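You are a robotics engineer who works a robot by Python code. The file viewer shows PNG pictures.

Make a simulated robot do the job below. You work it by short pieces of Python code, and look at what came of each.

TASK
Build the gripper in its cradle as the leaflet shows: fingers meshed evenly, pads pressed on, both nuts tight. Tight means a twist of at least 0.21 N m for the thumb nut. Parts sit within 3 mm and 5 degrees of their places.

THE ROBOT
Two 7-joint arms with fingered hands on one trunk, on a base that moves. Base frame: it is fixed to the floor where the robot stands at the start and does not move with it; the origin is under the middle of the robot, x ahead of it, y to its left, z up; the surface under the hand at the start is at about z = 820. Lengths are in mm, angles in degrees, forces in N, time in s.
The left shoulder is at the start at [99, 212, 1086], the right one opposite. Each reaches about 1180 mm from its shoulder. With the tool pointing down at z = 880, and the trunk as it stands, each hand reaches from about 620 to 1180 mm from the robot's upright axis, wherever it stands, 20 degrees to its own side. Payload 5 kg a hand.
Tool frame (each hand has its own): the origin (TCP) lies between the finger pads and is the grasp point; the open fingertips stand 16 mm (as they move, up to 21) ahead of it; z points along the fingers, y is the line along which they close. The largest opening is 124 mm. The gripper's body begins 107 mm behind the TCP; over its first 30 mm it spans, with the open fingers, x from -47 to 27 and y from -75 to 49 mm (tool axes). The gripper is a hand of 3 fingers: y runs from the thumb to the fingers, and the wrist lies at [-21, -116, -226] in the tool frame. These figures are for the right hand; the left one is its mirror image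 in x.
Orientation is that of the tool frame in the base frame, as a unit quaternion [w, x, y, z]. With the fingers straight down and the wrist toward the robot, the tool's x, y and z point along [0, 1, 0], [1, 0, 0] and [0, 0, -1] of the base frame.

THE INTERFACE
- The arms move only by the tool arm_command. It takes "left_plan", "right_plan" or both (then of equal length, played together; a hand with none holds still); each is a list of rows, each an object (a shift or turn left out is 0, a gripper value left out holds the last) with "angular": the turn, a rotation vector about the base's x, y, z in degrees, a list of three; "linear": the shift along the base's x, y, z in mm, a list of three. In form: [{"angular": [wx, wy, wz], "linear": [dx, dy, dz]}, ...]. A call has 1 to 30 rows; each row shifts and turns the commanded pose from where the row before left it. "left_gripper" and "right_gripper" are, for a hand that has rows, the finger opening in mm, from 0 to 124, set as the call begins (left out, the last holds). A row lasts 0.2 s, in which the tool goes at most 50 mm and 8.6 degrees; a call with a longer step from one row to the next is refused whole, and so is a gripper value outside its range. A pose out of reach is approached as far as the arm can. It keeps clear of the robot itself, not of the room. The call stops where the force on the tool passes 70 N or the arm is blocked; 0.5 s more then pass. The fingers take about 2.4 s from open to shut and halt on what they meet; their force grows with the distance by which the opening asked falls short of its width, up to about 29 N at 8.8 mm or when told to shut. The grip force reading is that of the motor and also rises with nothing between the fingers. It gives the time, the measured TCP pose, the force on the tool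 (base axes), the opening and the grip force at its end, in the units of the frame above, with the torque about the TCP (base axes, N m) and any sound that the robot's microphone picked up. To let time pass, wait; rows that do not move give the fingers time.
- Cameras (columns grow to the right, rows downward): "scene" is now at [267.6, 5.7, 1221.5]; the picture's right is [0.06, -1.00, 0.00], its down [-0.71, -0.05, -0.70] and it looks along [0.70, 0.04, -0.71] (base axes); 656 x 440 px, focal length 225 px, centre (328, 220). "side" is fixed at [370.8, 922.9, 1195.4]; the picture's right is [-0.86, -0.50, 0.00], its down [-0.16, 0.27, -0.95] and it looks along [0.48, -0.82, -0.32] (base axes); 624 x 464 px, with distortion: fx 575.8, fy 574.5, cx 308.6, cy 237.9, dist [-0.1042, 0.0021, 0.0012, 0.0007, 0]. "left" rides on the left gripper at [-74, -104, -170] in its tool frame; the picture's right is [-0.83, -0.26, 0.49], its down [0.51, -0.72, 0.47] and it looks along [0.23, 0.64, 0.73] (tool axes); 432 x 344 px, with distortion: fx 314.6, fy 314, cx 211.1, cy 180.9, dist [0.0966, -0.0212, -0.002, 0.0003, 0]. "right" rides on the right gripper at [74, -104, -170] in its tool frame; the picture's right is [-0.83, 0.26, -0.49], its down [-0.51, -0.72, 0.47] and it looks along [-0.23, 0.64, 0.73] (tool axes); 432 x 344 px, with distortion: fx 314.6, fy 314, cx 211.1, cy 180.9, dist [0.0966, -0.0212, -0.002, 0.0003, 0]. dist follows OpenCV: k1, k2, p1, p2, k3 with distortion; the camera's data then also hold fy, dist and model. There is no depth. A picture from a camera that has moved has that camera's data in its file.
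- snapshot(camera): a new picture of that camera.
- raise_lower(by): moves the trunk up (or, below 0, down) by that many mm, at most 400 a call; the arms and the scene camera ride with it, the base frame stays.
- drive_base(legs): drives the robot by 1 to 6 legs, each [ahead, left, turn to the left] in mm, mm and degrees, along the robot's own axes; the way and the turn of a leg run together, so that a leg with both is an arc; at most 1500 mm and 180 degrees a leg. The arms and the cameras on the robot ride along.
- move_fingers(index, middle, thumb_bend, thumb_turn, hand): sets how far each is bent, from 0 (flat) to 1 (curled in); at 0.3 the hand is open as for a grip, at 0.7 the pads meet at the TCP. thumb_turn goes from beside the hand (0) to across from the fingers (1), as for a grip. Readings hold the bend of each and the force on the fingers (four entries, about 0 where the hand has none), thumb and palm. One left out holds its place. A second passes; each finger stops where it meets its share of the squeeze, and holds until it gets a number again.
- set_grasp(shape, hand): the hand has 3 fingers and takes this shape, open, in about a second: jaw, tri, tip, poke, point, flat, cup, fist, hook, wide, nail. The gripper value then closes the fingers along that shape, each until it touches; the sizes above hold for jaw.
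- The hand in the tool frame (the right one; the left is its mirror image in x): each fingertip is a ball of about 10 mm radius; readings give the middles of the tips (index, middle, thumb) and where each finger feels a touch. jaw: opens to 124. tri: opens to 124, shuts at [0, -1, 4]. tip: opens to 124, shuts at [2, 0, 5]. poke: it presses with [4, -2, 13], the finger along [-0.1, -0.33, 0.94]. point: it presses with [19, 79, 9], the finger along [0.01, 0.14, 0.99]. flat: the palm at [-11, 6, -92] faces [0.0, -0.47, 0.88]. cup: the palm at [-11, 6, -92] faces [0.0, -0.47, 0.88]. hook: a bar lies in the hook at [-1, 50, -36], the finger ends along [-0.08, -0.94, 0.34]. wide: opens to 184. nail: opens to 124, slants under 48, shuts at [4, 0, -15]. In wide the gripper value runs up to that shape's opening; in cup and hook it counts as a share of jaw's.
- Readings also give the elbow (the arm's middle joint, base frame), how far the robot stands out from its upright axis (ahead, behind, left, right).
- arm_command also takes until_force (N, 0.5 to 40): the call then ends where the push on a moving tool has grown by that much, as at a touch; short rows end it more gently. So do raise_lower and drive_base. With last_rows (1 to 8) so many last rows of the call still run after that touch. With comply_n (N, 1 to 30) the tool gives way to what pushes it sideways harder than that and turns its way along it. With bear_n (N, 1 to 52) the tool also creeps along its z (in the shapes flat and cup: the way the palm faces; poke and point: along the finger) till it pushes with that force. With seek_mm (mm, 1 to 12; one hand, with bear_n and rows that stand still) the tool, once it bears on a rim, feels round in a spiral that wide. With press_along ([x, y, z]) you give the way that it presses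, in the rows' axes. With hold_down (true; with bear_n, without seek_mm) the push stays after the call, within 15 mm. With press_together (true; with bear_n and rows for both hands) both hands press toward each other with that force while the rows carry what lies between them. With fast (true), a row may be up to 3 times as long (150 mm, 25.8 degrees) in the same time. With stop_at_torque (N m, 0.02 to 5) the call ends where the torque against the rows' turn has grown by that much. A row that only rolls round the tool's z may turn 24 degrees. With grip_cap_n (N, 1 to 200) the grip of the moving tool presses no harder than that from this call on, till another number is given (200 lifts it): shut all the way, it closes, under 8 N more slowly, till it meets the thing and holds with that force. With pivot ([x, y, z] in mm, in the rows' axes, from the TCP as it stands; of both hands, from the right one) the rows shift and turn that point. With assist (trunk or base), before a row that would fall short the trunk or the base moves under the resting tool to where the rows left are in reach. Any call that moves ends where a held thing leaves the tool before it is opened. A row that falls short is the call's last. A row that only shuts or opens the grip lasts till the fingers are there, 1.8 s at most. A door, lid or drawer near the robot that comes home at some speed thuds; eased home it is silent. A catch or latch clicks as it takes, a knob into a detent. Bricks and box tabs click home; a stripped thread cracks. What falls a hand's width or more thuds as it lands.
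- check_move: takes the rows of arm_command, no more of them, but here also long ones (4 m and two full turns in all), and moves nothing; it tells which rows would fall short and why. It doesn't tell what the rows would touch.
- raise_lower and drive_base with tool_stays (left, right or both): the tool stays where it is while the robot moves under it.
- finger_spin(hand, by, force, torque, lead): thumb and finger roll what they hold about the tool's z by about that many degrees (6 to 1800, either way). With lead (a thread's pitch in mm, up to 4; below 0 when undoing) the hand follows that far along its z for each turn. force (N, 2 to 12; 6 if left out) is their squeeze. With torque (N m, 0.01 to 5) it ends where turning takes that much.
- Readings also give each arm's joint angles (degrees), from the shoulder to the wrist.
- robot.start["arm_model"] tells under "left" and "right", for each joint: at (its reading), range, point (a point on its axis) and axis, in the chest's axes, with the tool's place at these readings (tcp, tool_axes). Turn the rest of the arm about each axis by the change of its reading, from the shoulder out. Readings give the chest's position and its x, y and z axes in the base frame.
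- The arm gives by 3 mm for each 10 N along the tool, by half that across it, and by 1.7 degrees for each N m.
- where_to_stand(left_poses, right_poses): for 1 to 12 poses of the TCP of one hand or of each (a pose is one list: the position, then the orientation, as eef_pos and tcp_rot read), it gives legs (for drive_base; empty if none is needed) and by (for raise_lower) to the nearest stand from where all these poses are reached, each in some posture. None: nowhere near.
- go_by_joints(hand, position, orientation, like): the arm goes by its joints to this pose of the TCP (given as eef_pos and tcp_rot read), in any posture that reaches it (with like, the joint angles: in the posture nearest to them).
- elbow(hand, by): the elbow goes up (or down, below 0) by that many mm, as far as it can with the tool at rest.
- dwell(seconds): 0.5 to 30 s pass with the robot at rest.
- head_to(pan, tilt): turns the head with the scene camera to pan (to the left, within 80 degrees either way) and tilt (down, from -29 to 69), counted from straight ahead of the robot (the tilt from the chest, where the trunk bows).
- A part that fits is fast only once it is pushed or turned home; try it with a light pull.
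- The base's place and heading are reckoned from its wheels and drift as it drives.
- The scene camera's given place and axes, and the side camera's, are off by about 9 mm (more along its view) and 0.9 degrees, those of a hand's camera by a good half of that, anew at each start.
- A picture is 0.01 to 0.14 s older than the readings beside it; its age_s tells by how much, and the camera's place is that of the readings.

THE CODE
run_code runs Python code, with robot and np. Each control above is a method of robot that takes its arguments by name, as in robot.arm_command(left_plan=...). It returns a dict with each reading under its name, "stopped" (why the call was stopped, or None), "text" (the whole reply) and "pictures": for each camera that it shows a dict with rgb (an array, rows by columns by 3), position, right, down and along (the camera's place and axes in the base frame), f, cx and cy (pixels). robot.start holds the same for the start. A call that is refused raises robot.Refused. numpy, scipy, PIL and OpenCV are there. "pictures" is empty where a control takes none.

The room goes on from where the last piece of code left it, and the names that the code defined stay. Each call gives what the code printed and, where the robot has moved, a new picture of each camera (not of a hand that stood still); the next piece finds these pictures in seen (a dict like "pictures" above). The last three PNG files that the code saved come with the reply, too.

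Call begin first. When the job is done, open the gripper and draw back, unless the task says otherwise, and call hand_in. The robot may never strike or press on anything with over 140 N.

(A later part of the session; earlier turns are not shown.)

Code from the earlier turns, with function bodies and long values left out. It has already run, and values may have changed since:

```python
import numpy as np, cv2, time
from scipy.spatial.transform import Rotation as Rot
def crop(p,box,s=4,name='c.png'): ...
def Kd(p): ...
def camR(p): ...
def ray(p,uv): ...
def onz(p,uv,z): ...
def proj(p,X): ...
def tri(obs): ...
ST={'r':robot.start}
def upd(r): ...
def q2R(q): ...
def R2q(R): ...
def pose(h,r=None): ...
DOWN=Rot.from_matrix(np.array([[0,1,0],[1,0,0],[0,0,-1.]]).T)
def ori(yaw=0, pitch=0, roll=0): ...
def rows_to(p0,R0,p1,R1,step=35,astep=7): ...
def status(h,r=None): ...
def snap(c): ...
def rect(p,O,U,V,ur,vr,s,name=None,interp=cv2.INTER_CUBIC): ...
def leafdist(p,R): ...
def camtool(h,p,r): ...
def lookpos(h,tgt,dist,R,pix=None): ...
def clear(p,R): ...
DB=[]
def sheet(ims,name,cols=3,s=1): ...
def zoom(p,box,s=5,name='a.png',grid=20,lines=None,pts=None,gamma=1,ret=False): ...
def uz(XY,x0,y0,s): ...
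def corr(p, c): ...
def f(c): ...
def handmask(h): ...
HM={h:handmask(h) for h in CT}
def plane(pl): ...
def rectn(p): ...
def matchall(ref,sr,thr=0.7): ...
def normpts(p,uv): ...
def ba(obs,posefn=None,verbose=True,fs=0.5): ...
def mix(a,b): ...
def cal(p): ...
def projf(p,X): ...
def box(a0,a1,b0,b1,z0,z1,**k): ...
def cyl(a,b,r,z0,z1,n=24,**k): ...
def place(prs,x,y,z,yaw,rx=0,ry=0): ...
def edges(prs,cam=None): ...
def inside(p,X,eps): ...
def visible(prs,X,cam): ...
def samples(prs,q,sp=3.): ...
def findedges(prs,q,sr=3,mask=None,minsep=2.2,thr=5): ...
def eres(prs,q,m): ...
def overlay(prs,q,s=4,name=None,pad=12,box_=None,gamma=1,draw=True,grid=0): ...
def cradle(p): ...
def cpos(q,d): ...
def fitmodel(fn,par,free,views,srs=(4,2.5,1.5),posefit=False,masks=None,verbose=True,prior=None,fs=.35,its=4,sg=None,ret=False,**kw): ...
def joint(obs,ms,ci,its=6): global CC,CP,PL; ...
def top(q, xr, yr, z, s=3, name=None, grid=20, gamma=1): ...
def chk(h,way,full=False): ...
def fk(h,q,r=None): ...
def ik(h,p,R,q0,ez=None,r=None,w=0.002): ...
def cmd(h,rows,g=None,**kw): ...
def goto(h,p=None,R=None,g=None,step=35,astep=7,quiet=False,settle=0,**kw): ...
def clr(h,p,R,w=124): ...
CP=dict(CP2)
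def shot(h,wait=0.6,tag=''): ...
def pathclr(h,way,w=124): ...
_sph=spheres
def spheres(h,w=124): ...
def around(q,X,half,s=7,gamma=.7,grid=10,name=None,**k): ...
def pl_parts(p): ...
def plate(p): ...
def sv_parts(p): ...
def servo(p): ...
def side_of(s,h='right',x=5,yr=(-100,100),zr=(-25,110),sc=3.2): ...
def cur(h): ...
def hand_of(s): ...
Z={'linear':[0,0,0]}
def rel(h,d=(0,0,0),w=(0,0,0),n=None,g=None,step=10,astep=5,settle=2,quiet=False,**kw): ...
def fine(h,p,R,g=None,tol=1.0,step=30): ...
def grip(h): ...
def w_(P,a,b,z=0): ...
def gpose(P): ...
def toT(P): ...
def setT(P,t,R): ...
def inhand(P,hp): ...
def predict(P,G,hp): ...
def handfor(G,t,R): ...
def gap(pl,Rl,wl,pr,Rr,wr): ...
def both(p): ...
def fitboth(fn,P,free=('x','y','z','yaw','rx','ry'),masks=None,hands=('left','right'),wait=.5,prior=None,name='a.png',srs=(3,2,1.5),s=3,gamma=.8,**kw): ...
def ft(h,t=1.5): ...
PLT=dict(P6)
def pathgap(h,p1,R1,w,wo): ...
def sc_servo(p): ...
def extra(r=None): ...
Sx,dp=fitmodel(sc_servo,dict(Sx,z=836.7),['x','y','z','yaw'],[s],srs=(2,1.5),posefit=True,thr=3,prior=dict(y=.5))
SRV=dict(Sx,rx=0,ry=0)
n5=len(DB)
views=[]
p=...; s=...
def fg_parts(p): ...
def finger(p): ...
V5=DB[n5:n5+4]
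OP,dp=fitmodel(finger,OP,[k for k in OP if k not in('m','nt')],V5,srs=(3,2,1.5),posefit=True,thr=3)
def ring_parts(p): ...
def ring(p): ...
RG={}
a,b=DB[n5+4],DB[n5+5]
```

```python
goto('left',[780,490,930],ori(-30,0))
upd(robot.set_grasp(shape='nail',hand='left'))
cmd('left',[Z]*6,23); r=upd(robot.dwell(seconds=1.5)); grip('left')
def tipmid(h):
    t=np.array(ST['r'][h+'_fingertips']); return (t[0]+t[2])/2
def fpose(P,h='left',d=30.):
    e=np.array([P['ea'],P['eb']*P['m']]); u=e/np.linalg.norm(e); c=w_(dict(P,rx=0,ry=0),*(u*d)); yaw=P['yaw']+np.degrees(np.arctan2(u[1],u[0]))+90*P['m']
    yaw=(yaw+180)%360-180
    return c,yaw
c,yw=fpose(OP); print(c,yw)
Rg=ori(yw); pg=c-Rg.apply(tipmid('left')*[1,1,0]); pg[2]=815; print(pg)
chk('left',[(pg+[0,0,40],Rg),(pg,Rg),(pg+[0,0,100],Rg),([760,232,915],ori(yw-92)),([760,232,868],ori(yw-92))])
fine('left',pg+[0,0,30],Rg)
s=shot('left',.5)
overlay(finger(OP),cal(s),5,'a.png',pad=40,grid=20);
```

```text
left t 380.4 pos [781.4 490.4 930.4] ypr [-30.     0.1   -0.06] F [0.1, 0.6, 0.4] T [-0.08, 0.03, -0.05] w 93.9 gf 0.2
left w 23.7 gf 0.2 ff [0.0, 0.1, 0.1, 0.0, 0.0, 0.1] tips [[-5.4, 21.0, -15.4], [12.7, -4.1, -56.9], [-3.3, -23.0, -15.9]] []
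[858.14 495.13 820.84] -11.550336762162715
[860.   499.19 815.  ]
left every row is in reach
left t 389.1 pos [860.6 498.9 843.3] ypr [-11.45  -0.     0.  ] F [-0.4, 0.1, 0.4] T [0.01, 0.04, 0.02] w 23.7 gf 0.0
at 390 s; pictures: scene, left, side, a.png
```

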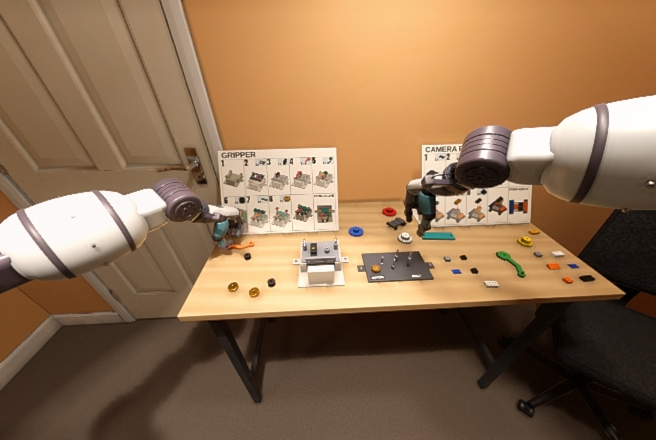

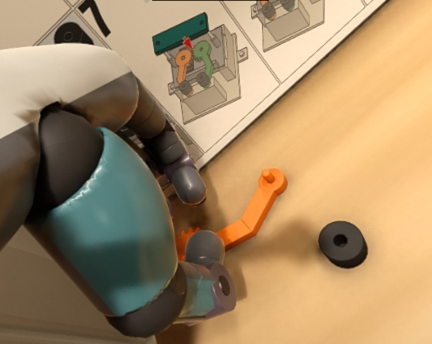

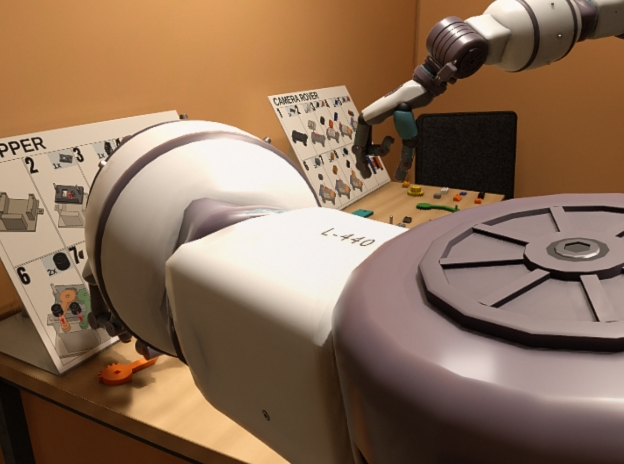

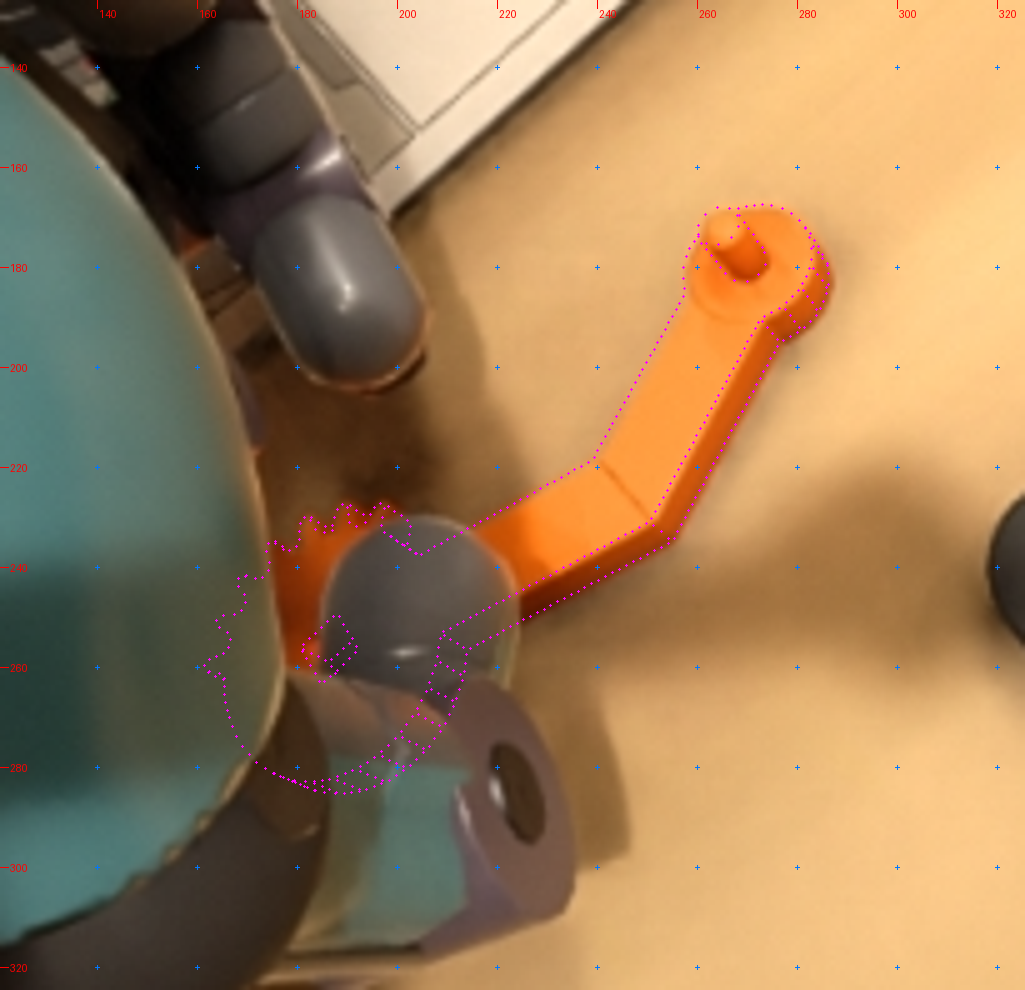

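```python
t,R=hand_of(s); rel('left',pg+[0,0,5]-t,step=6,settle=2)
s=shot('left',.5); mn=HM['left'].copy(); cv2.fillPoly(mn,[np.array([(150,120),(190,150),(210,190),(205,208),(226,235),(226,260),(240,275),(240,320),(150,344)],'i4')],0)
O2,_=fitmodel(finger,OP,['x','y'],[s],srs=(2,1.5),masks=[mn],thr=3); t,R=hand_of(s); d=(pg-t+[O2['x']-OP['x'],O2['y']-OP['y'],0])*[1,1,0]; print(d)
if np.abs(d).max()>.6: rel('left',d,n=1)
r=cmd('left',[Z]*8,bear_n=3); status('left'); grip('left')
r=cmd('left',[Z]*10,0,grip_cap_n=5,bear_n=3); status('left'); grip('left'); extra()
s=shot('left',.5); overlay(finger(OP),cal(s),5,'a.png',pad=40);
```

```text
left t 390.9 pos [860.7 498.7 820.5] ypr [-11.45  -0.09   0.07] F [-0.7, 0.2, 0.4] T [0.0, 0.01, 0.01] w 23.7 gf 0.1
x=864.16(0.07) y=524.35(0.11)
 n [90] med [0.07]
[-0.83 -0.02 -0.  ]
left t 392.2 pos [860.6 499.4 823.3] ypr [-11.45  -0.     0.  ] F [0.4, -0.5, 0.3] T [-0.03, -0.02, 0.02] w 23.7 gf 0.1
left t 394.0 pos [860.4 499.1 815.5] ypr [-11.45   0.07   0.09] F [0.9, 1.8, 1.9] T [-0.03, -0.01, 0.05] w 24.1 gf 0.1
left w 24.1 gf 0.1 ff [2.5, 0.0, 0.0, 0.0, 0.0, 0.1] tips [[-5.4, 21.0, -15.4], [12.7, -4.1, -56.9], [-3.3, -23.0, -15.9]] ['left_touch: [[-10.0, 14.7, -4.6], -, -]']
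left t 396.2 pos [860.5 498.8 815.1] ypr [-11.45   0.07   0.09] F [-0.9, -0.1, 3.4] T [-0.03, -0.04, 0.01] w 8.6 gf 4.8
left w 8.6 gf 4.8 ff [7.0, 0.0, 0.0, 0.1, 3.8, 0.1] tips [[-6.0, 12.1, -15.5], [12.7, -4.5, -68.4], [-3.0, -16.8, -16.6]] ['left_touch: [[-5.9, 6.7, -8.2], -, [-2.6, -8.0, -13.8]]']
[]
at 397 s; pictures: scene, left, side, a.png
```

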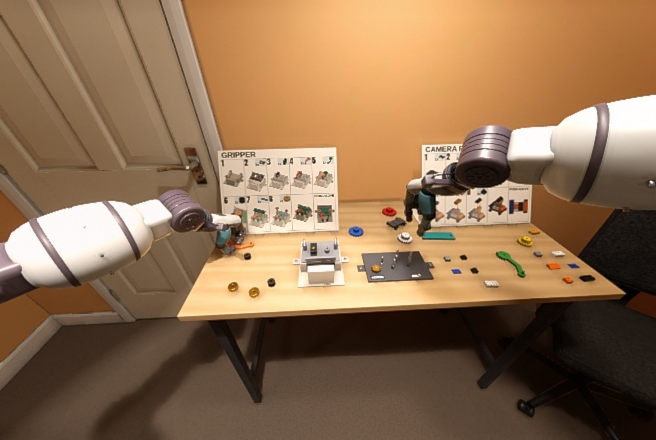

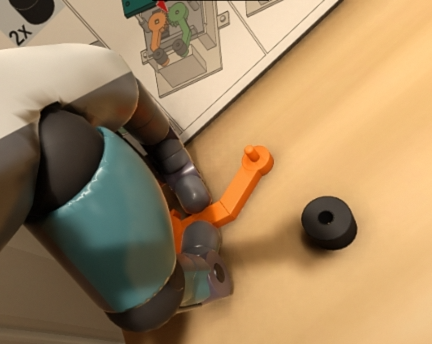

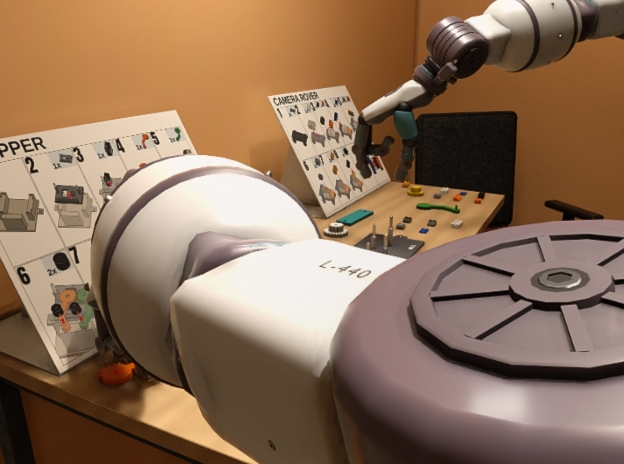

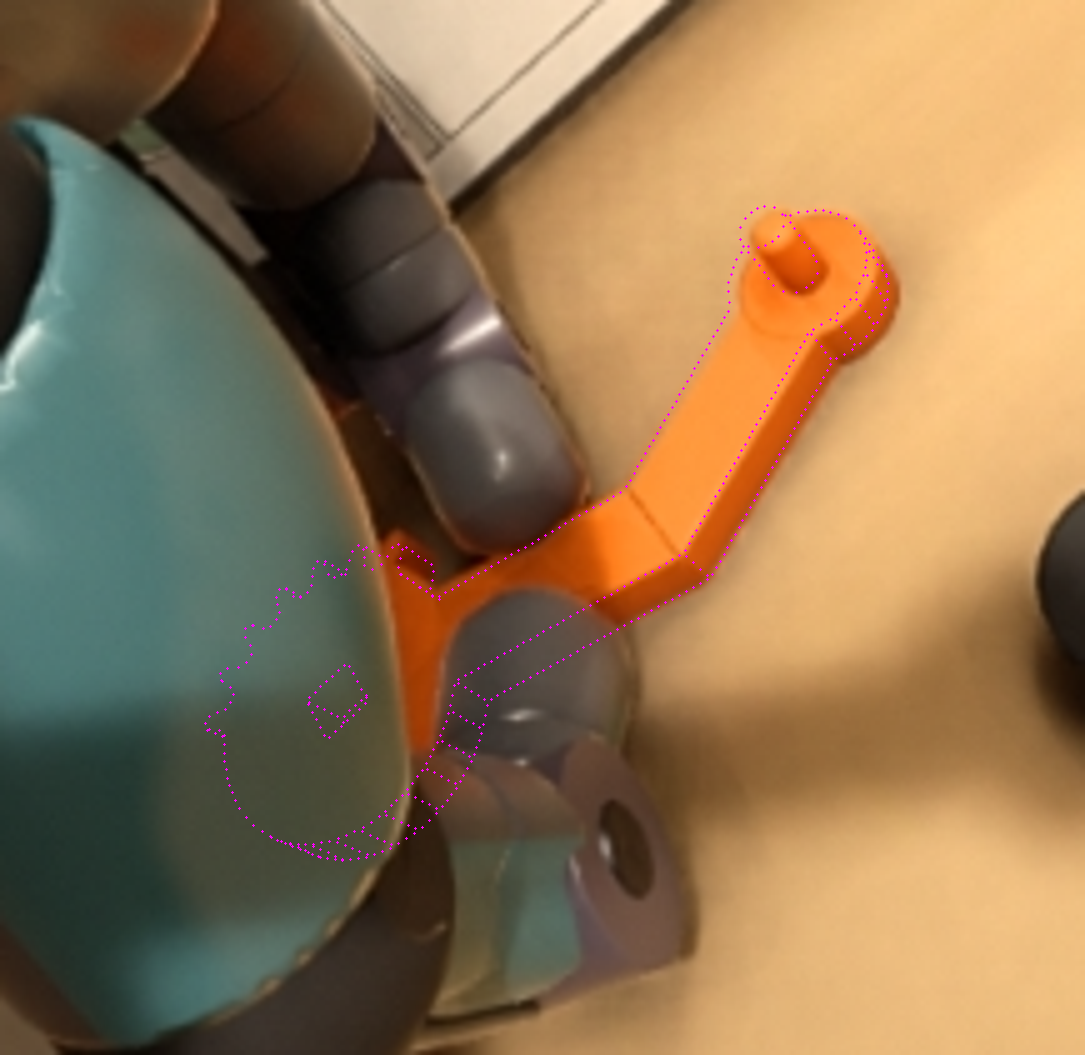

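```python
rel('left',[0,0,8],n=2,settle=3); grip('left')
s=shot('left',.5)
O3,_=fitmodel(finger,dict(OP,z=OP['z']+7,rx=0,ry=0),['x','y','z','yaw','rx','ry'],[s],srs=(5,3,2,1.5),masks=[mn],thr=3,prior=dict(x=3,y=3,z=2,yaw=3,rx=10,ry=5)); overlay(finger(O3),cal(s),5,'a.png',pad=30);
```

```text
left t 397.8 pos [861.  499.6 820.4] ypr [-11.45  -0.     0.  ] F [0.7, 0.1, -0.6] T [0.02, 0.01, -0.01] w 8.1 gf 5.3
left w 8.1 gf 5.3 ff [3.1, 0.0, 0.1, 0.0, 3.1, 0.0] tips [[-6.0, 12.1, -15.5], [12.7, -3.2, -68.6], [-3.0, -16.8, -16.6]] ['left_touch: [[-4.8, 5.0, -12.3], -, [-3.1, -7.6, -12.8]]']
x=865.64(1.00) y=525.01(0.16) z=827.62(1.25) yaw=91.82(0.77) rx=1.48(0.79) ry=-1.36(0.92)
 n [90] med [0.06]
at 398 s; pictures: scene, left, side, a.png
```

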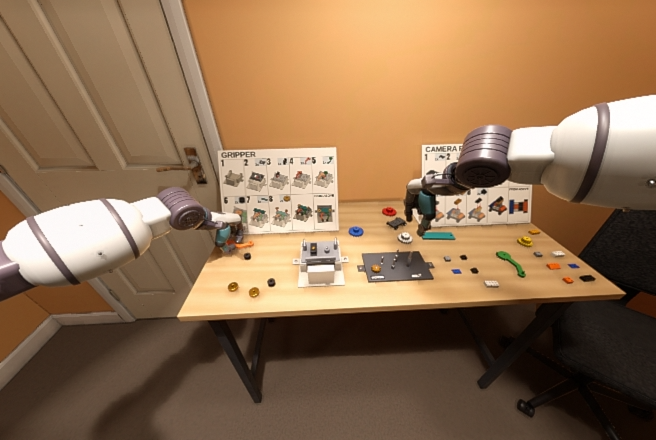

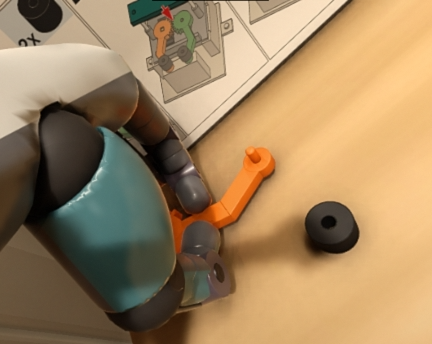

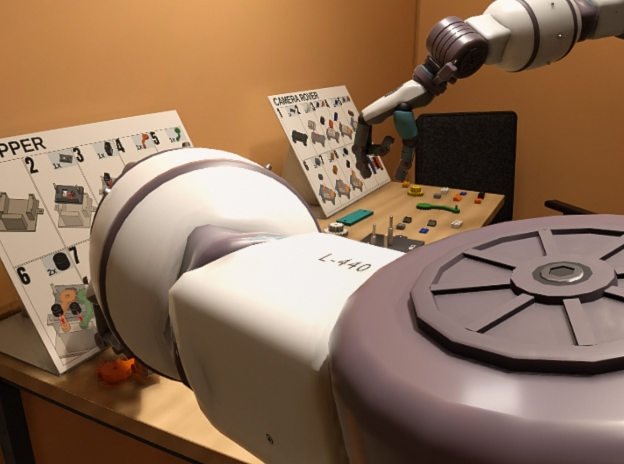

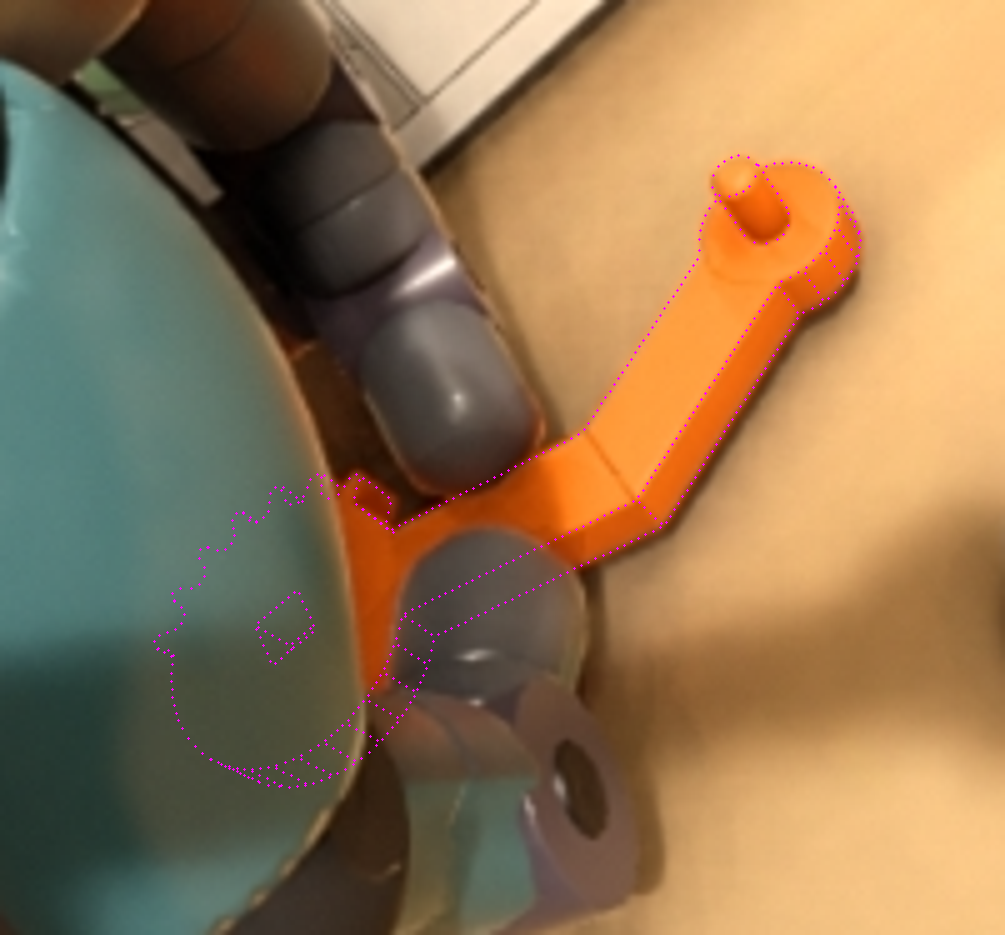

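```python
G=inhand(O3,hand_of(s)); print(G[0])
shaft=w_(SRV,SRV['sa'],0,SRV['h']); print(shaft,'top',SRV['z']+SRV['sz'])
Rp=Rot.from_euler('z',SRV['yaw']*.3+PLT['yaw']*.7,degrees=True)
ph,Rh=handfor(G,shaft+[0,0,7.4+20],Rp); print(ph,(Rh*DOWN.inv()).as_euler('ZYX',degrees=True))
rel('left',[-5,0,40],step=8,settle=0); rel('left',[-25,0,60],step=10,settle=0); grip('left')
goto('left',[790,330,925],ori(-104),step=14,astep=5); grip('left')
goto('left',ph*[1,1,0]+[0,0,925],Rh,step=12,settle=3); grip('left')
upd(robot.set_grasp(shape='wide',hand='right')); upd(robot.move_fingers(index=1,middle=1,hand='right')); upd(robot.dwell(seconds=3)); print(ST['r']['right_bend'])
fine('left',ph,Rh,step=8); grip('left')
def spheres(h,w=124):
    if w=='nail':
        L=_sph(h,20); m=1 if h=='right' else -1
        L[[0,1,2]]=[[4*m,16,-15,11],[4*m,38,-19,11],[4*m,58,-43,13]]; L[[4,5,6]]=[[-13*m,-4,-57,11],[-13*m,5,-40,11],[-13*m,35,-40,13]]; L[[8,9]]=[[0,-17,-16,11],[0,-44,-24,13]]; return L
    if w!='curl': return _sph(h,w)
    L=_sph(h,184); L[[0,4],1:]=[0,-60,14]; L[[1,5],1:]=[30,-35,18]; L[[2,6],1:]=[38,-65,18]; return L
for yw,pi in((115,5),(100,10),(130,0),(60,5)):
    R=ori(yw,pi); p=lookpos('right',shaft+[0,0,8],310,R,(135,170)); print(yw,p,gap(ph-[0,0,15],Rh,'nail',p,R,'curl'),pathgap('right',p,R,'curl','nail'),clr('right',p,R,'curl'))
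```

```text
[25.92 -0.38 -7.23]
[785.68 225.11 875.94] top 883.3373935298885
[759.99 229.35 896.57] [-100.65   -1.74   -0.96]
left t 400.0 pos [854.8 499.1 861.3] ypr [-11.45  -0.     0.  ] F [-0.1, -0.3, -0.3] T [0.0, 0.02, 0.02] w 8.0 gf 5.6
left t 401.9 pos [830.2 499.3 921.1] ypr [-11.45  -0.     0.  ] F [0.4, 0.7, 0.2] T [-0.04, -0.01, 0.01] w 8.0 gf 4.9
left w 8.0 gf 4.9 ff [3.1, 0.0, 0.0, 0.0, 3.1, 0.0] tips [[-6.0, 12.1, -15.5], [12.7, -3.2, -68.6], [-3.0, -16.8, -16.6]] ['left_touch: [[-3.8, 5.4, -12.2], -, [-3.7, -7.7, -13.7]]']
left t 406.1 pos [789.7 330.2 924.9] ypr [-104.25   -0.23   -0.03] F [-0.3, -0.2, 0.2] T [-0.01, 0.0, 0.0] w 8.0 gf 4.8
left w 8.0 gf 4.8 ff [3.0, 0.0, 0.0, 0.1, 3.0, 0.1] tips [[-6.0, 12.1, -15.5], [12.7, -3.2, -68.6], [-3.0, -16.8, -16.6]] ['left_touch: [[-3.9, 5.2, -12.2], -, [-3.5, -7.8, -13.3]]']
left t 408.6 pos [761.8 229.8 926. ] ypr [-100.67    1.92   -0.86] F [0.3, 0.6, 0.3] T [0.02, 0.0, -0.02] w 8.0 gf 5.5
left w 8.0 gf 5.5 ff [2.9, 0.1, 0.1, 0.0, 3.0, 0.0] tips [[-6.0, 12.1, -15.5], [12.7, -3.2, -68.6], [-3.0, -16.8, -16.6]] ['left_touch: [[-3.7, 5.2, -12.1], -, [-2.9, -8.6, -12.6]]']
[0.75, 0.75, 0.0, 1.0]
left t 418.1 pos [760.8 229.5 896.3] ypr [-100.54    1.8    -0.75] F [0.6, 0.2, -1.4] T [0.0, 0.01, -0.01] w 8.0 gf 5.3
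left w 8.0 gf 5.3 ff [2.9, 0.0, 0.0, 0.0, 3.0, 0.0] tips [[-6.0, 12.1, -15.5], [12.7, -3.2, -68.6], [-3.0, -16.8, -16.6]] ['left_touch: [[-3.4, 5.4, -10.6], -, [-3.2, -8.2, -13.3]]']
115 [883.63 178.33 957.84] 50.269033622748324 48.32589010586997 {'leaf': 93, 'leaf2': 219, 'wall': 131, 'zmin': 957}
100 [869.25 148.55 950.26] 52.20833501902969 51.77509156051893 {'leaf': 115, 'leaf2': 194, 'wall': 178, 'zmin': 941}
130 [888.06 210.46 964.86] 25.81770093920656 29.568878203217253 {'leaf': 60, 'leaf2': 275, 'wall': 109, 'zmin': 973}
60 [803.55 118.04 957.84] 32.08756434353323 30.844232925646054 {'leaf': 163, 'leaf2': 306, 'wall': 298, 'zmin': 957}
at 418 s; pictures: scene, right, left, side
```

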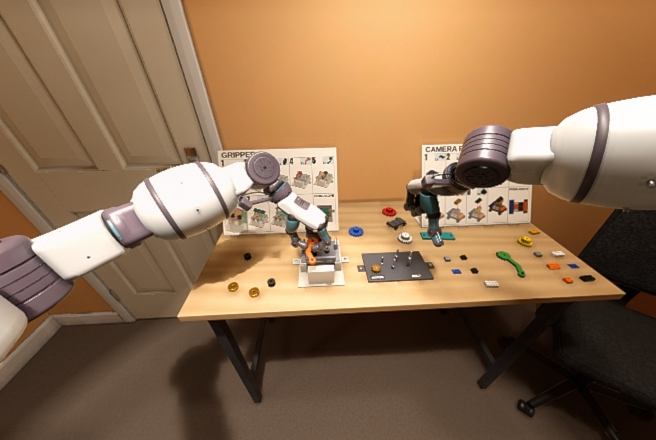

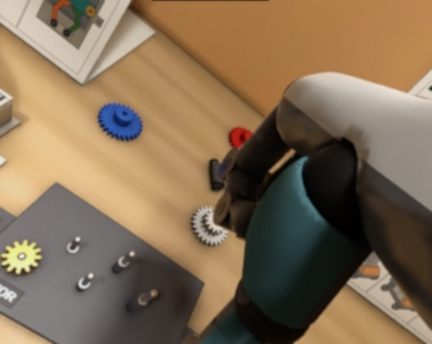

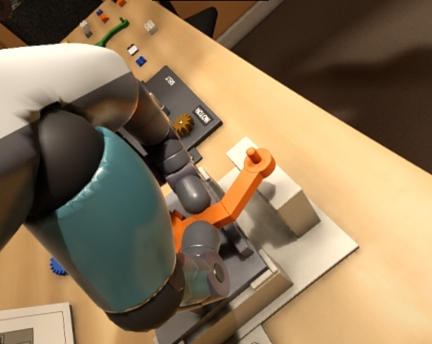

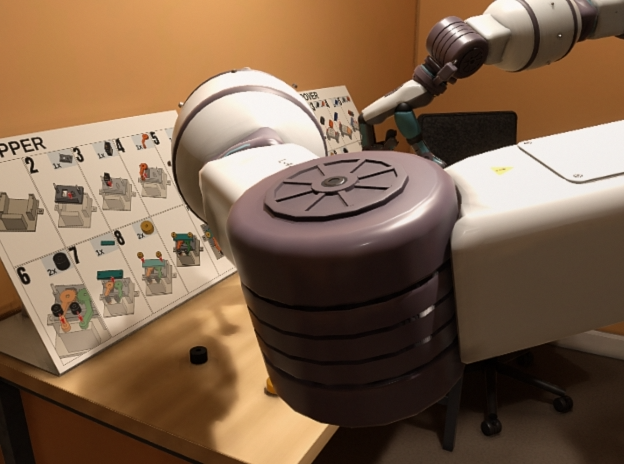

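```python
r=upd(robot.dwell(seconds=1)); print(r['right_bend'],r['right_fingertips'])
R=ori(115,5); p=lookpos('right',shaft+[0,0,8],310,R,(135,170)); chk('right',[([860,40,980],ori(90,5)),(p,R)])
goto('right',[860,40,980],ori(90,5)); goto('right',p,R,step=20,settle=2)
mc=HM['right'].copy(); mc[130:215,215:]=0
def sc_fg(p): return cradle(CP)+plate(PLT)+servo(SRV)+finger(p)
sl=shot('left',.5); sr=shot('right',0); Ox=predict(O3,G,hand_of(sl))
sheet([overlay(plate(PLT)+servo(SRV)+finger(Ox),cal(sr),5,gamma=.8),overlay(plate(PLT)+servo(SRV)+finger(Ox),cal(sr),5,gamma=.8,draw=False)],'a.png',2)
```

```text
[0.96, 1.0, 0.0, 1.0] [[7.2, -13.9, -62.7], [-14.2, -9.2, -68.5], [-0.5, -103.1, -20.2]]
right every row is in reach
right t 422.1 pos [858.5  39.3 981.6] ypr [90.23  5.04 -0.13] F [-0.3, 0.2, -0.3] T [-0.01, -0.03, 0.01] w 94.1 gf 0.1
right t 424.5 pos [885.1 179.9 956.2] ypr [114.85   5.01  -0.17] F [-0.3, 0.5, 0.6] T [0.01, 0.0, 0.03] w 94.1 gf 0.0
at 425 s; pictures: scene, right, side, a.png
```

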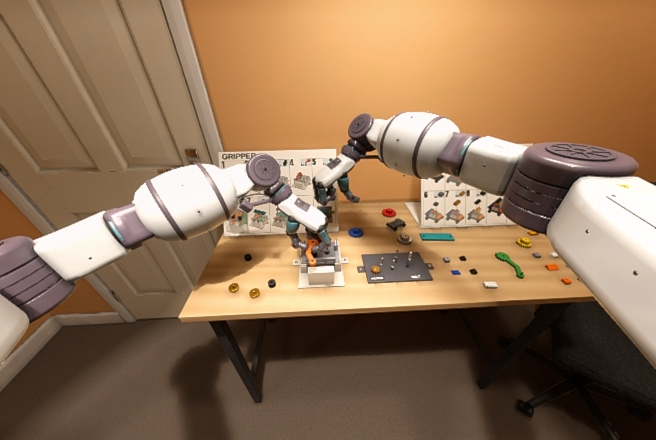

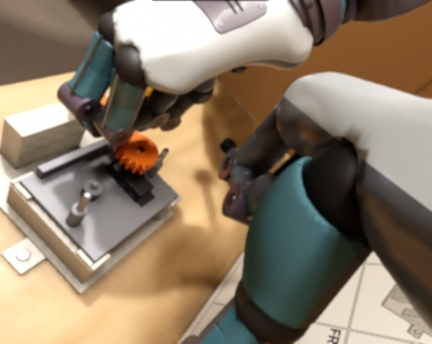

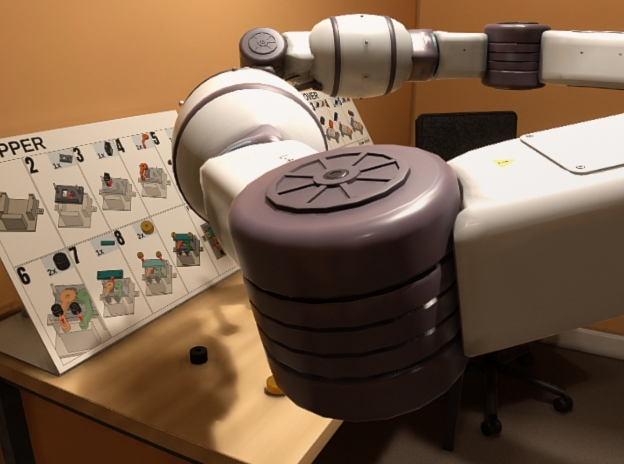

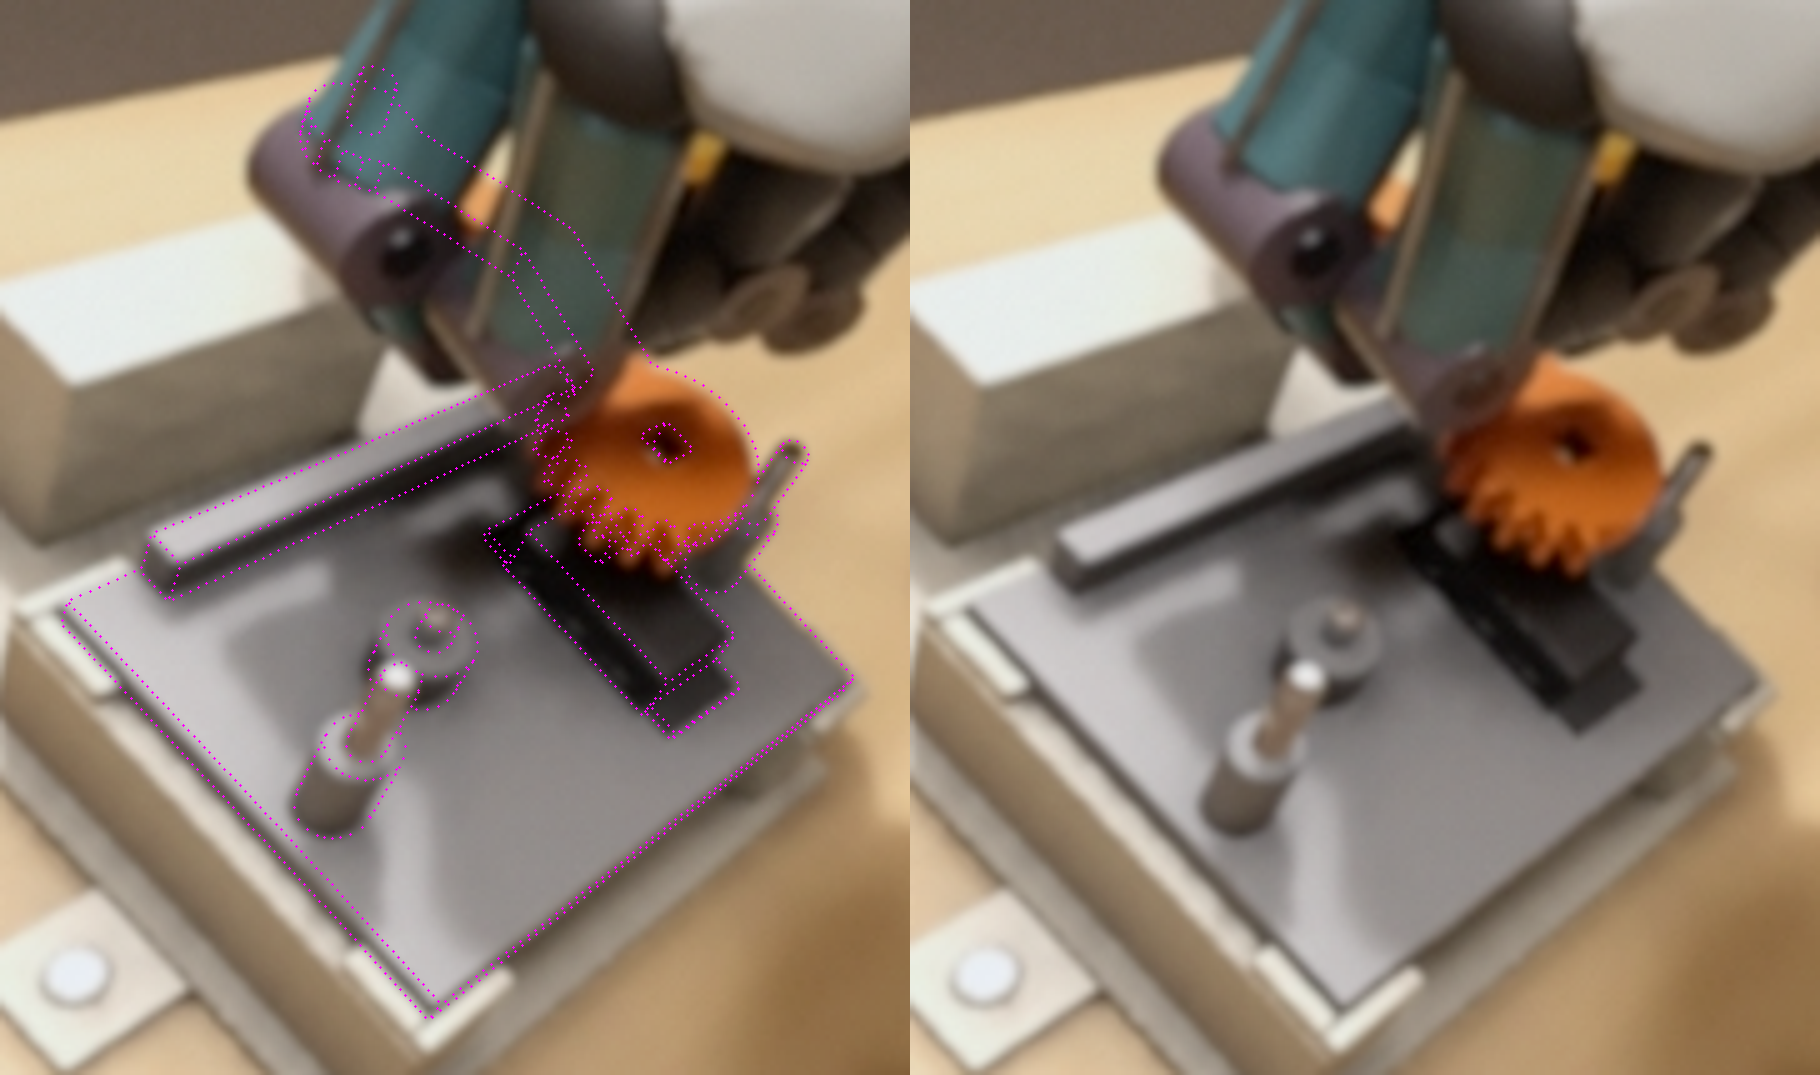

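```python
def omask(s,h,w,base=None,grow=2.5):
    q=cal(s); p,R=pose(h,s['r']); S_=spheres(h,w); m=(HM[s['h']] if base is None else base).copy()
    for ch in([0,1,2,3,11],[4,5,6,7,11],[8,9,10,11,12,13],[12,14]):
        for a,b in zip(ch[:-1],ch[1:]):
            for u in np.linspace(0,1,8):
                v=S_[a]*(1-u)+S_[b]*u; X=R.apply(v[:3])+p; d=(X-q['position'])@q['along']
                if d<60: continue
                c=(X-q['position'])@camR(q)
                if np.hypot(c[0],c[1])/d>1.3: continue
                uv=projf(q,X); cv2.circle(m,(int(uv[0]),int(uv[1])),int((v[3]+grow)*q['f']/d*np.sqrt(1+(c[0]**2+c[1]**2)/d**2)),0,-1)
    return m
mr=omask(sr,'left','nail',mc)
Ox,dp=fitmodel(sc_fg,Ox,['x','y','z','yaw','rx','ry'],[sl,sr],srs=(3,2,1.5),masks=[mn,mr],posefit=True,thr=3,prior=dict(x=2,y=2,z=2,yaw=2,rx=3,ry=3)); print(dp,shaft)
sl['dp'],sr['dp']=dp
sheet([overlay(plate(PLT)+cradle(CP)+finger(Ox),cal(sl),4,box_=(150,120,370,344)),overlay(plate(PLT)+servo(SRV)+finger(Ox),dict(cal(sr),rgb=(sr['rgb']*(.6+.4*(mr[...,None]>0))).astype('u1')),6,gamma=.8,box_=(40,90,190,240))],'a.png',2)
```

```text
x=785.53(0.16) y=225.04(0.35) z=901.82(0.37) yaw=2.62(0.56) rx=0.62(0.73) ry=-0.84(0.58)
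 n [298, 589] med [0.17 0.66]
[[-0.    0.08 -0.01  0.73  0.19 -0.16]
 [ 0.01  0.01 -0.01  0.32  0.07  0.15]] [785.68 225.11 875.94]
at 425 s; pictures: a.png
```

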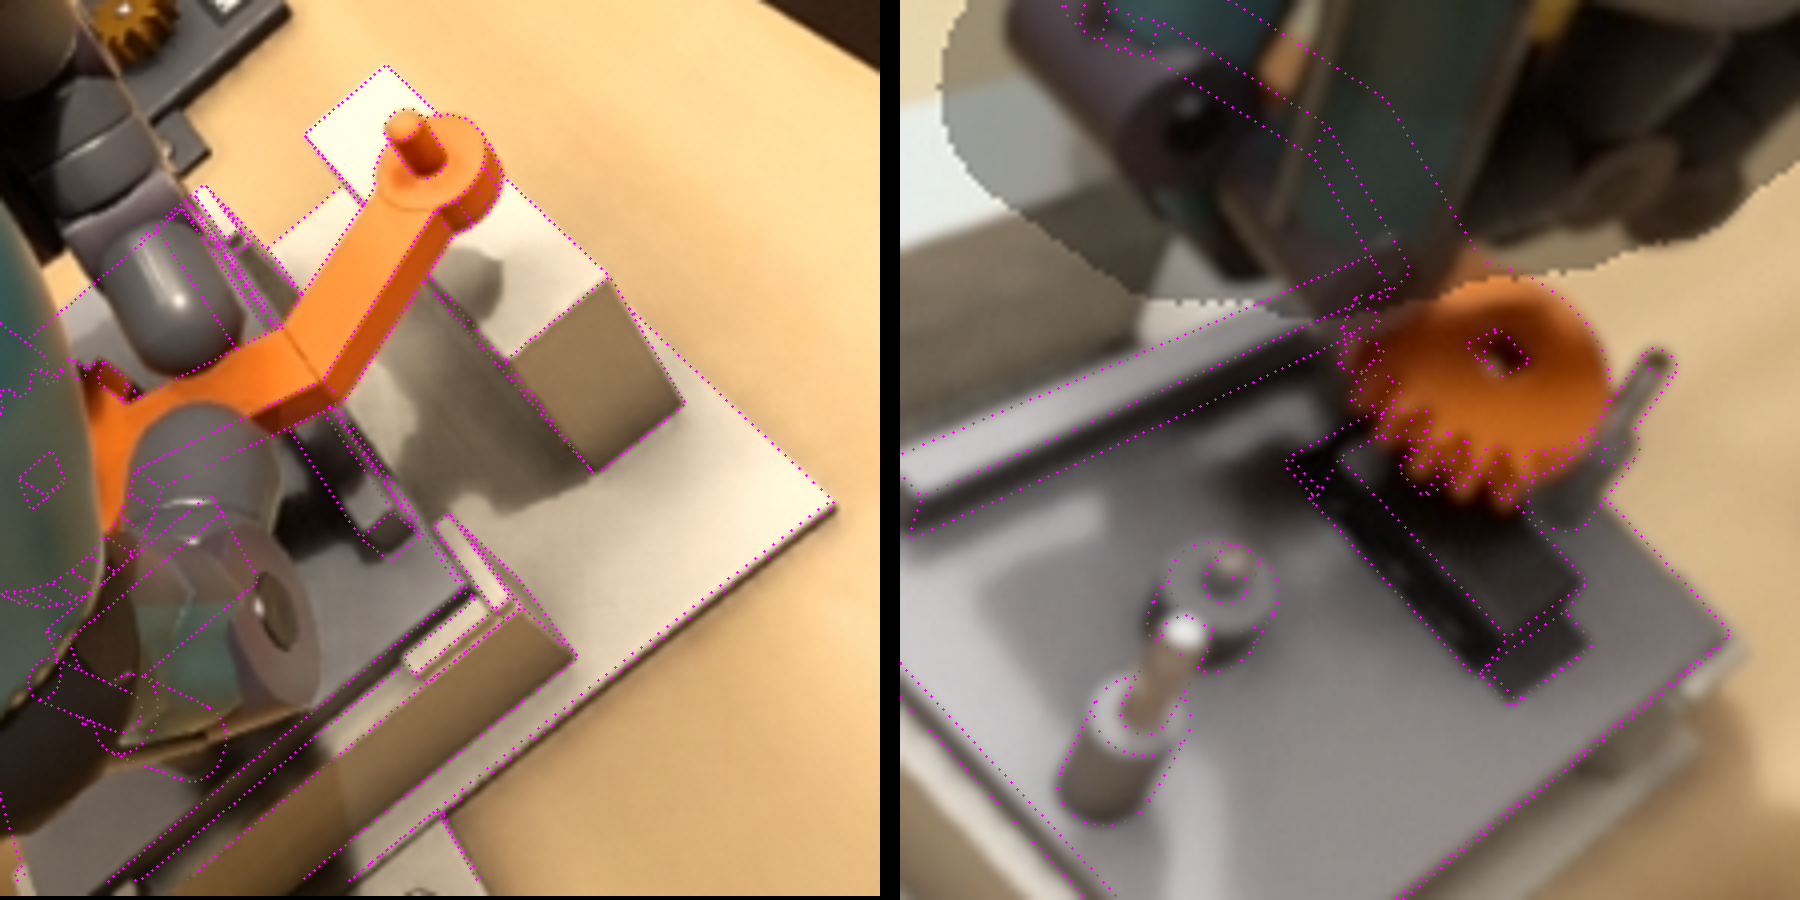

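```python
_fe=findedges
def findedges(prs,q,sr=3,mask=None,minsep=None,thr=5): return _fe(prs,q,sr,mask,minsep or (4.2 if q['h']=='right' else 2.4),thr)
def fit2(fn,P,hold='left',w='nail',own=None,free=('x','y','z','yaw','rx','ry'),prior=None,srs=(2.5,1.5,1.2),show=None,name='a.png',wait=.5,half=(85,60),sc=(5,7),cen=None,draw=True):
    ob='right' if hold=='left' else 'left'
    a=shot(hold,wait); b=shot(ob,0); mb=omask(b,hold,w,mc if ob=='right' else HM['left'])
    P,dp=fitmodel(fn,P,list(free),[a,b],srs=srs,masks=[own,mb],posefit=True,thr=3,prior=prior or dict(x=1.5,y=1.5,z=1.5,yaw=1.5,rx=2,ry=2)); a['dp'],b['dp']=dp
    if name:
        ims=[]
        for q,hf,s_ in zip((a,b),half,sc):
            u=projf(cal(q),np.array([P['x'],P['y'],P['z']]) if cen is None else np.array(cen,float)); ims.append(overlay((show or fn)(P),cal(q),s_,gamma=.8,box_=(u[0]-hf,u[1]-hf,u[0]+hf,u[1]+hf),draw=draw))
        sheet(ims,name,2)
    return P,(a,b)
rel('left',[0.15,0.1,-16],[0,0.8,0],n=8)
Ox,vs=fit2(sc_fg,dict(Ox,z=Ox['z']-16.3,ry=0),own=mn,cen=[760,228,885]); print(shaft)
```

```text
left t 427.1 pos [760.1 229.8 880. ] ypr [-100.53    2.08   -1.3 ] F [-0.4, 0.3, -0.4] T [-0.01, -0.02, 0.02] w 8.0 gf 4.7
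x=785.04(0.16) y=225.59(0.31) z=884.79(0.33) yaw=2.29(0.52) rx=0.85(0.68) ry=0.11(0.54)
 n [287, 380] med [0.18 0.41]
[785.68 225.11 875.94]
at 428 s; pictures: scene, left, side, a.png
```

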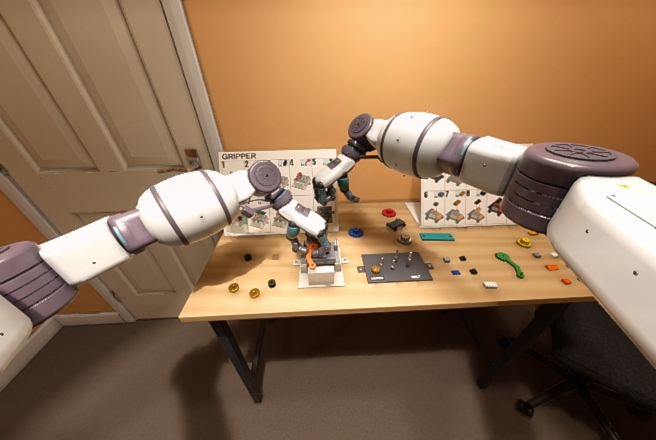

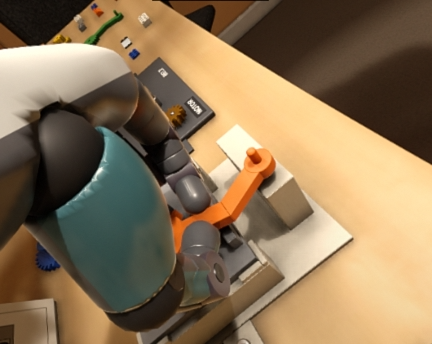

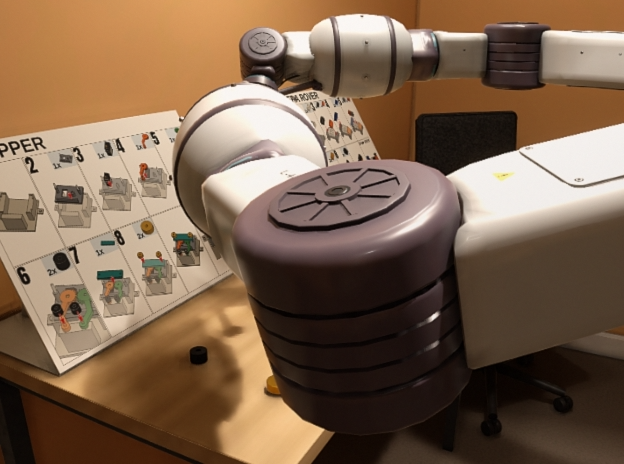

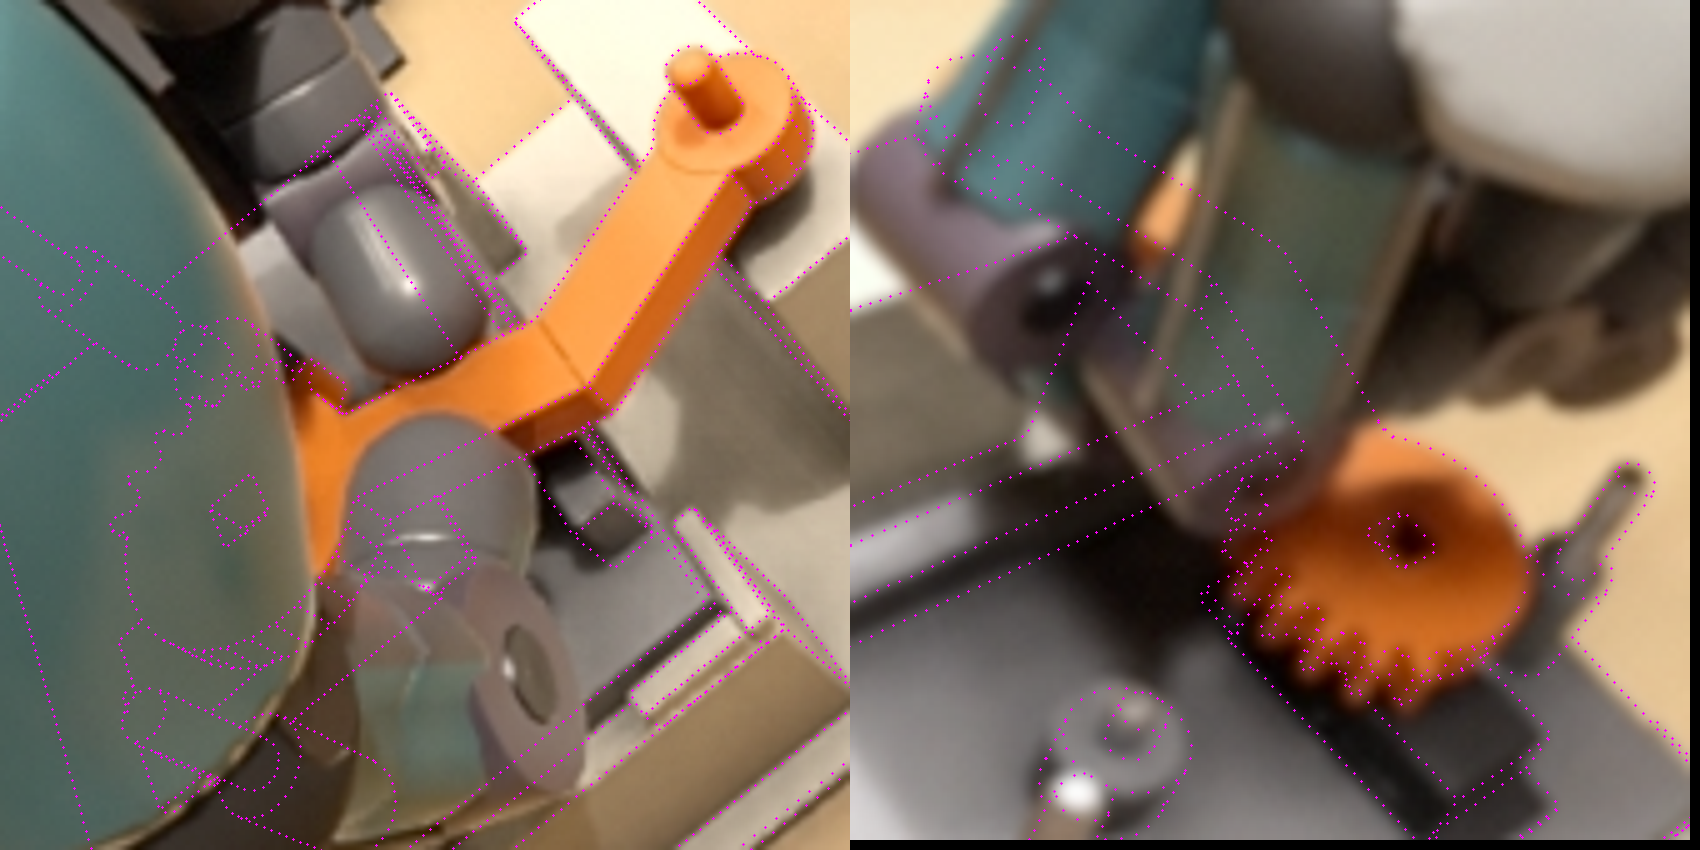

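```python
rel('left',[0.6,-0.45,0],[0,0,0.3],n=1)
Ox,vs=fit2(sc_fg,dict(Ox,x=Ox['x']+.6,y=Ox['y']-.45),own=mn,name=None); print(inhand(Ox,hand_of(vs[0]))[0])
d=(shaft-[Ox['x'],Ox['y'],0])*[1,1,0]
if np.abs(d).max()>.3: rel('left',d,n=1)
rel('left',[0,0,-4],n=6,settle=2,until_force=2.5); grip('left')
Ox,vs=fit2(sc_fg,dict(Ox,z=Ox['z']-3.5),own=mn,cen=[760,228,885],srs=(3,2,1.5),prior=dict(x=1.5,y=1.5,z=2,yaw=1.5,rx=3,ry=4)); print(inhand(Ox,hand_of(vs[0]))[0])
```

```text
left t 428.4 pos [760.8 230.7 880.7] ypr [-100.3     1.98   -1.55] F [0.7, 0.8, 0.3] T [0.04, -0.01, 0.02] w 8.0 gf 4.7
x=786.04(0.15) y=225.70(0.32) z=885.64(0.35) yaw=2.48(0.53) rx=0.88(0.69) ry=0.40(0.54)
 n [297, 381] med [0.19 0.44]
[25.68  0.48 -5.56]
left t 429.5 pos [760.  229.3 881.5] ypr [-100.3     1.98   -1.55] F [-0.3, -0.4, 0.3] T [-0.01, 0.01, -0.01] w 8.0 gf 5.1
left t 431.3 pos [760.1 228.7 876.6] ypr [-100.3     1.98   -1.55] F [-0.4, -0.5, 0.6] T [0.01, 0.0, 0.01] w 7.7 gf 5.4
left w 7.7 gf 5.4 ff [3.0, 0.0, 0.0, 0.0, 3.2, 0.0] tips [[-6.0, 12.1, -15.5], [12.7, -3.2, -68.6], [-3.0, -16.8, -16.6]] ['left_touch: [[-3.1, 5.0, -11.3], -, [-2.9, -8.9, -13.4]]']
x=785.87(0.15) y=224.52(0.35) z=884.08(0.38) yaw=1.86(0.52) rx=1.14(0.72) ry=-5.33(0.57)
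 n [297, 386] med [0.19 0.46]
[26.09 -0.21 -8.41]
at 432 s; pictures: scene, left, side, a.png
```

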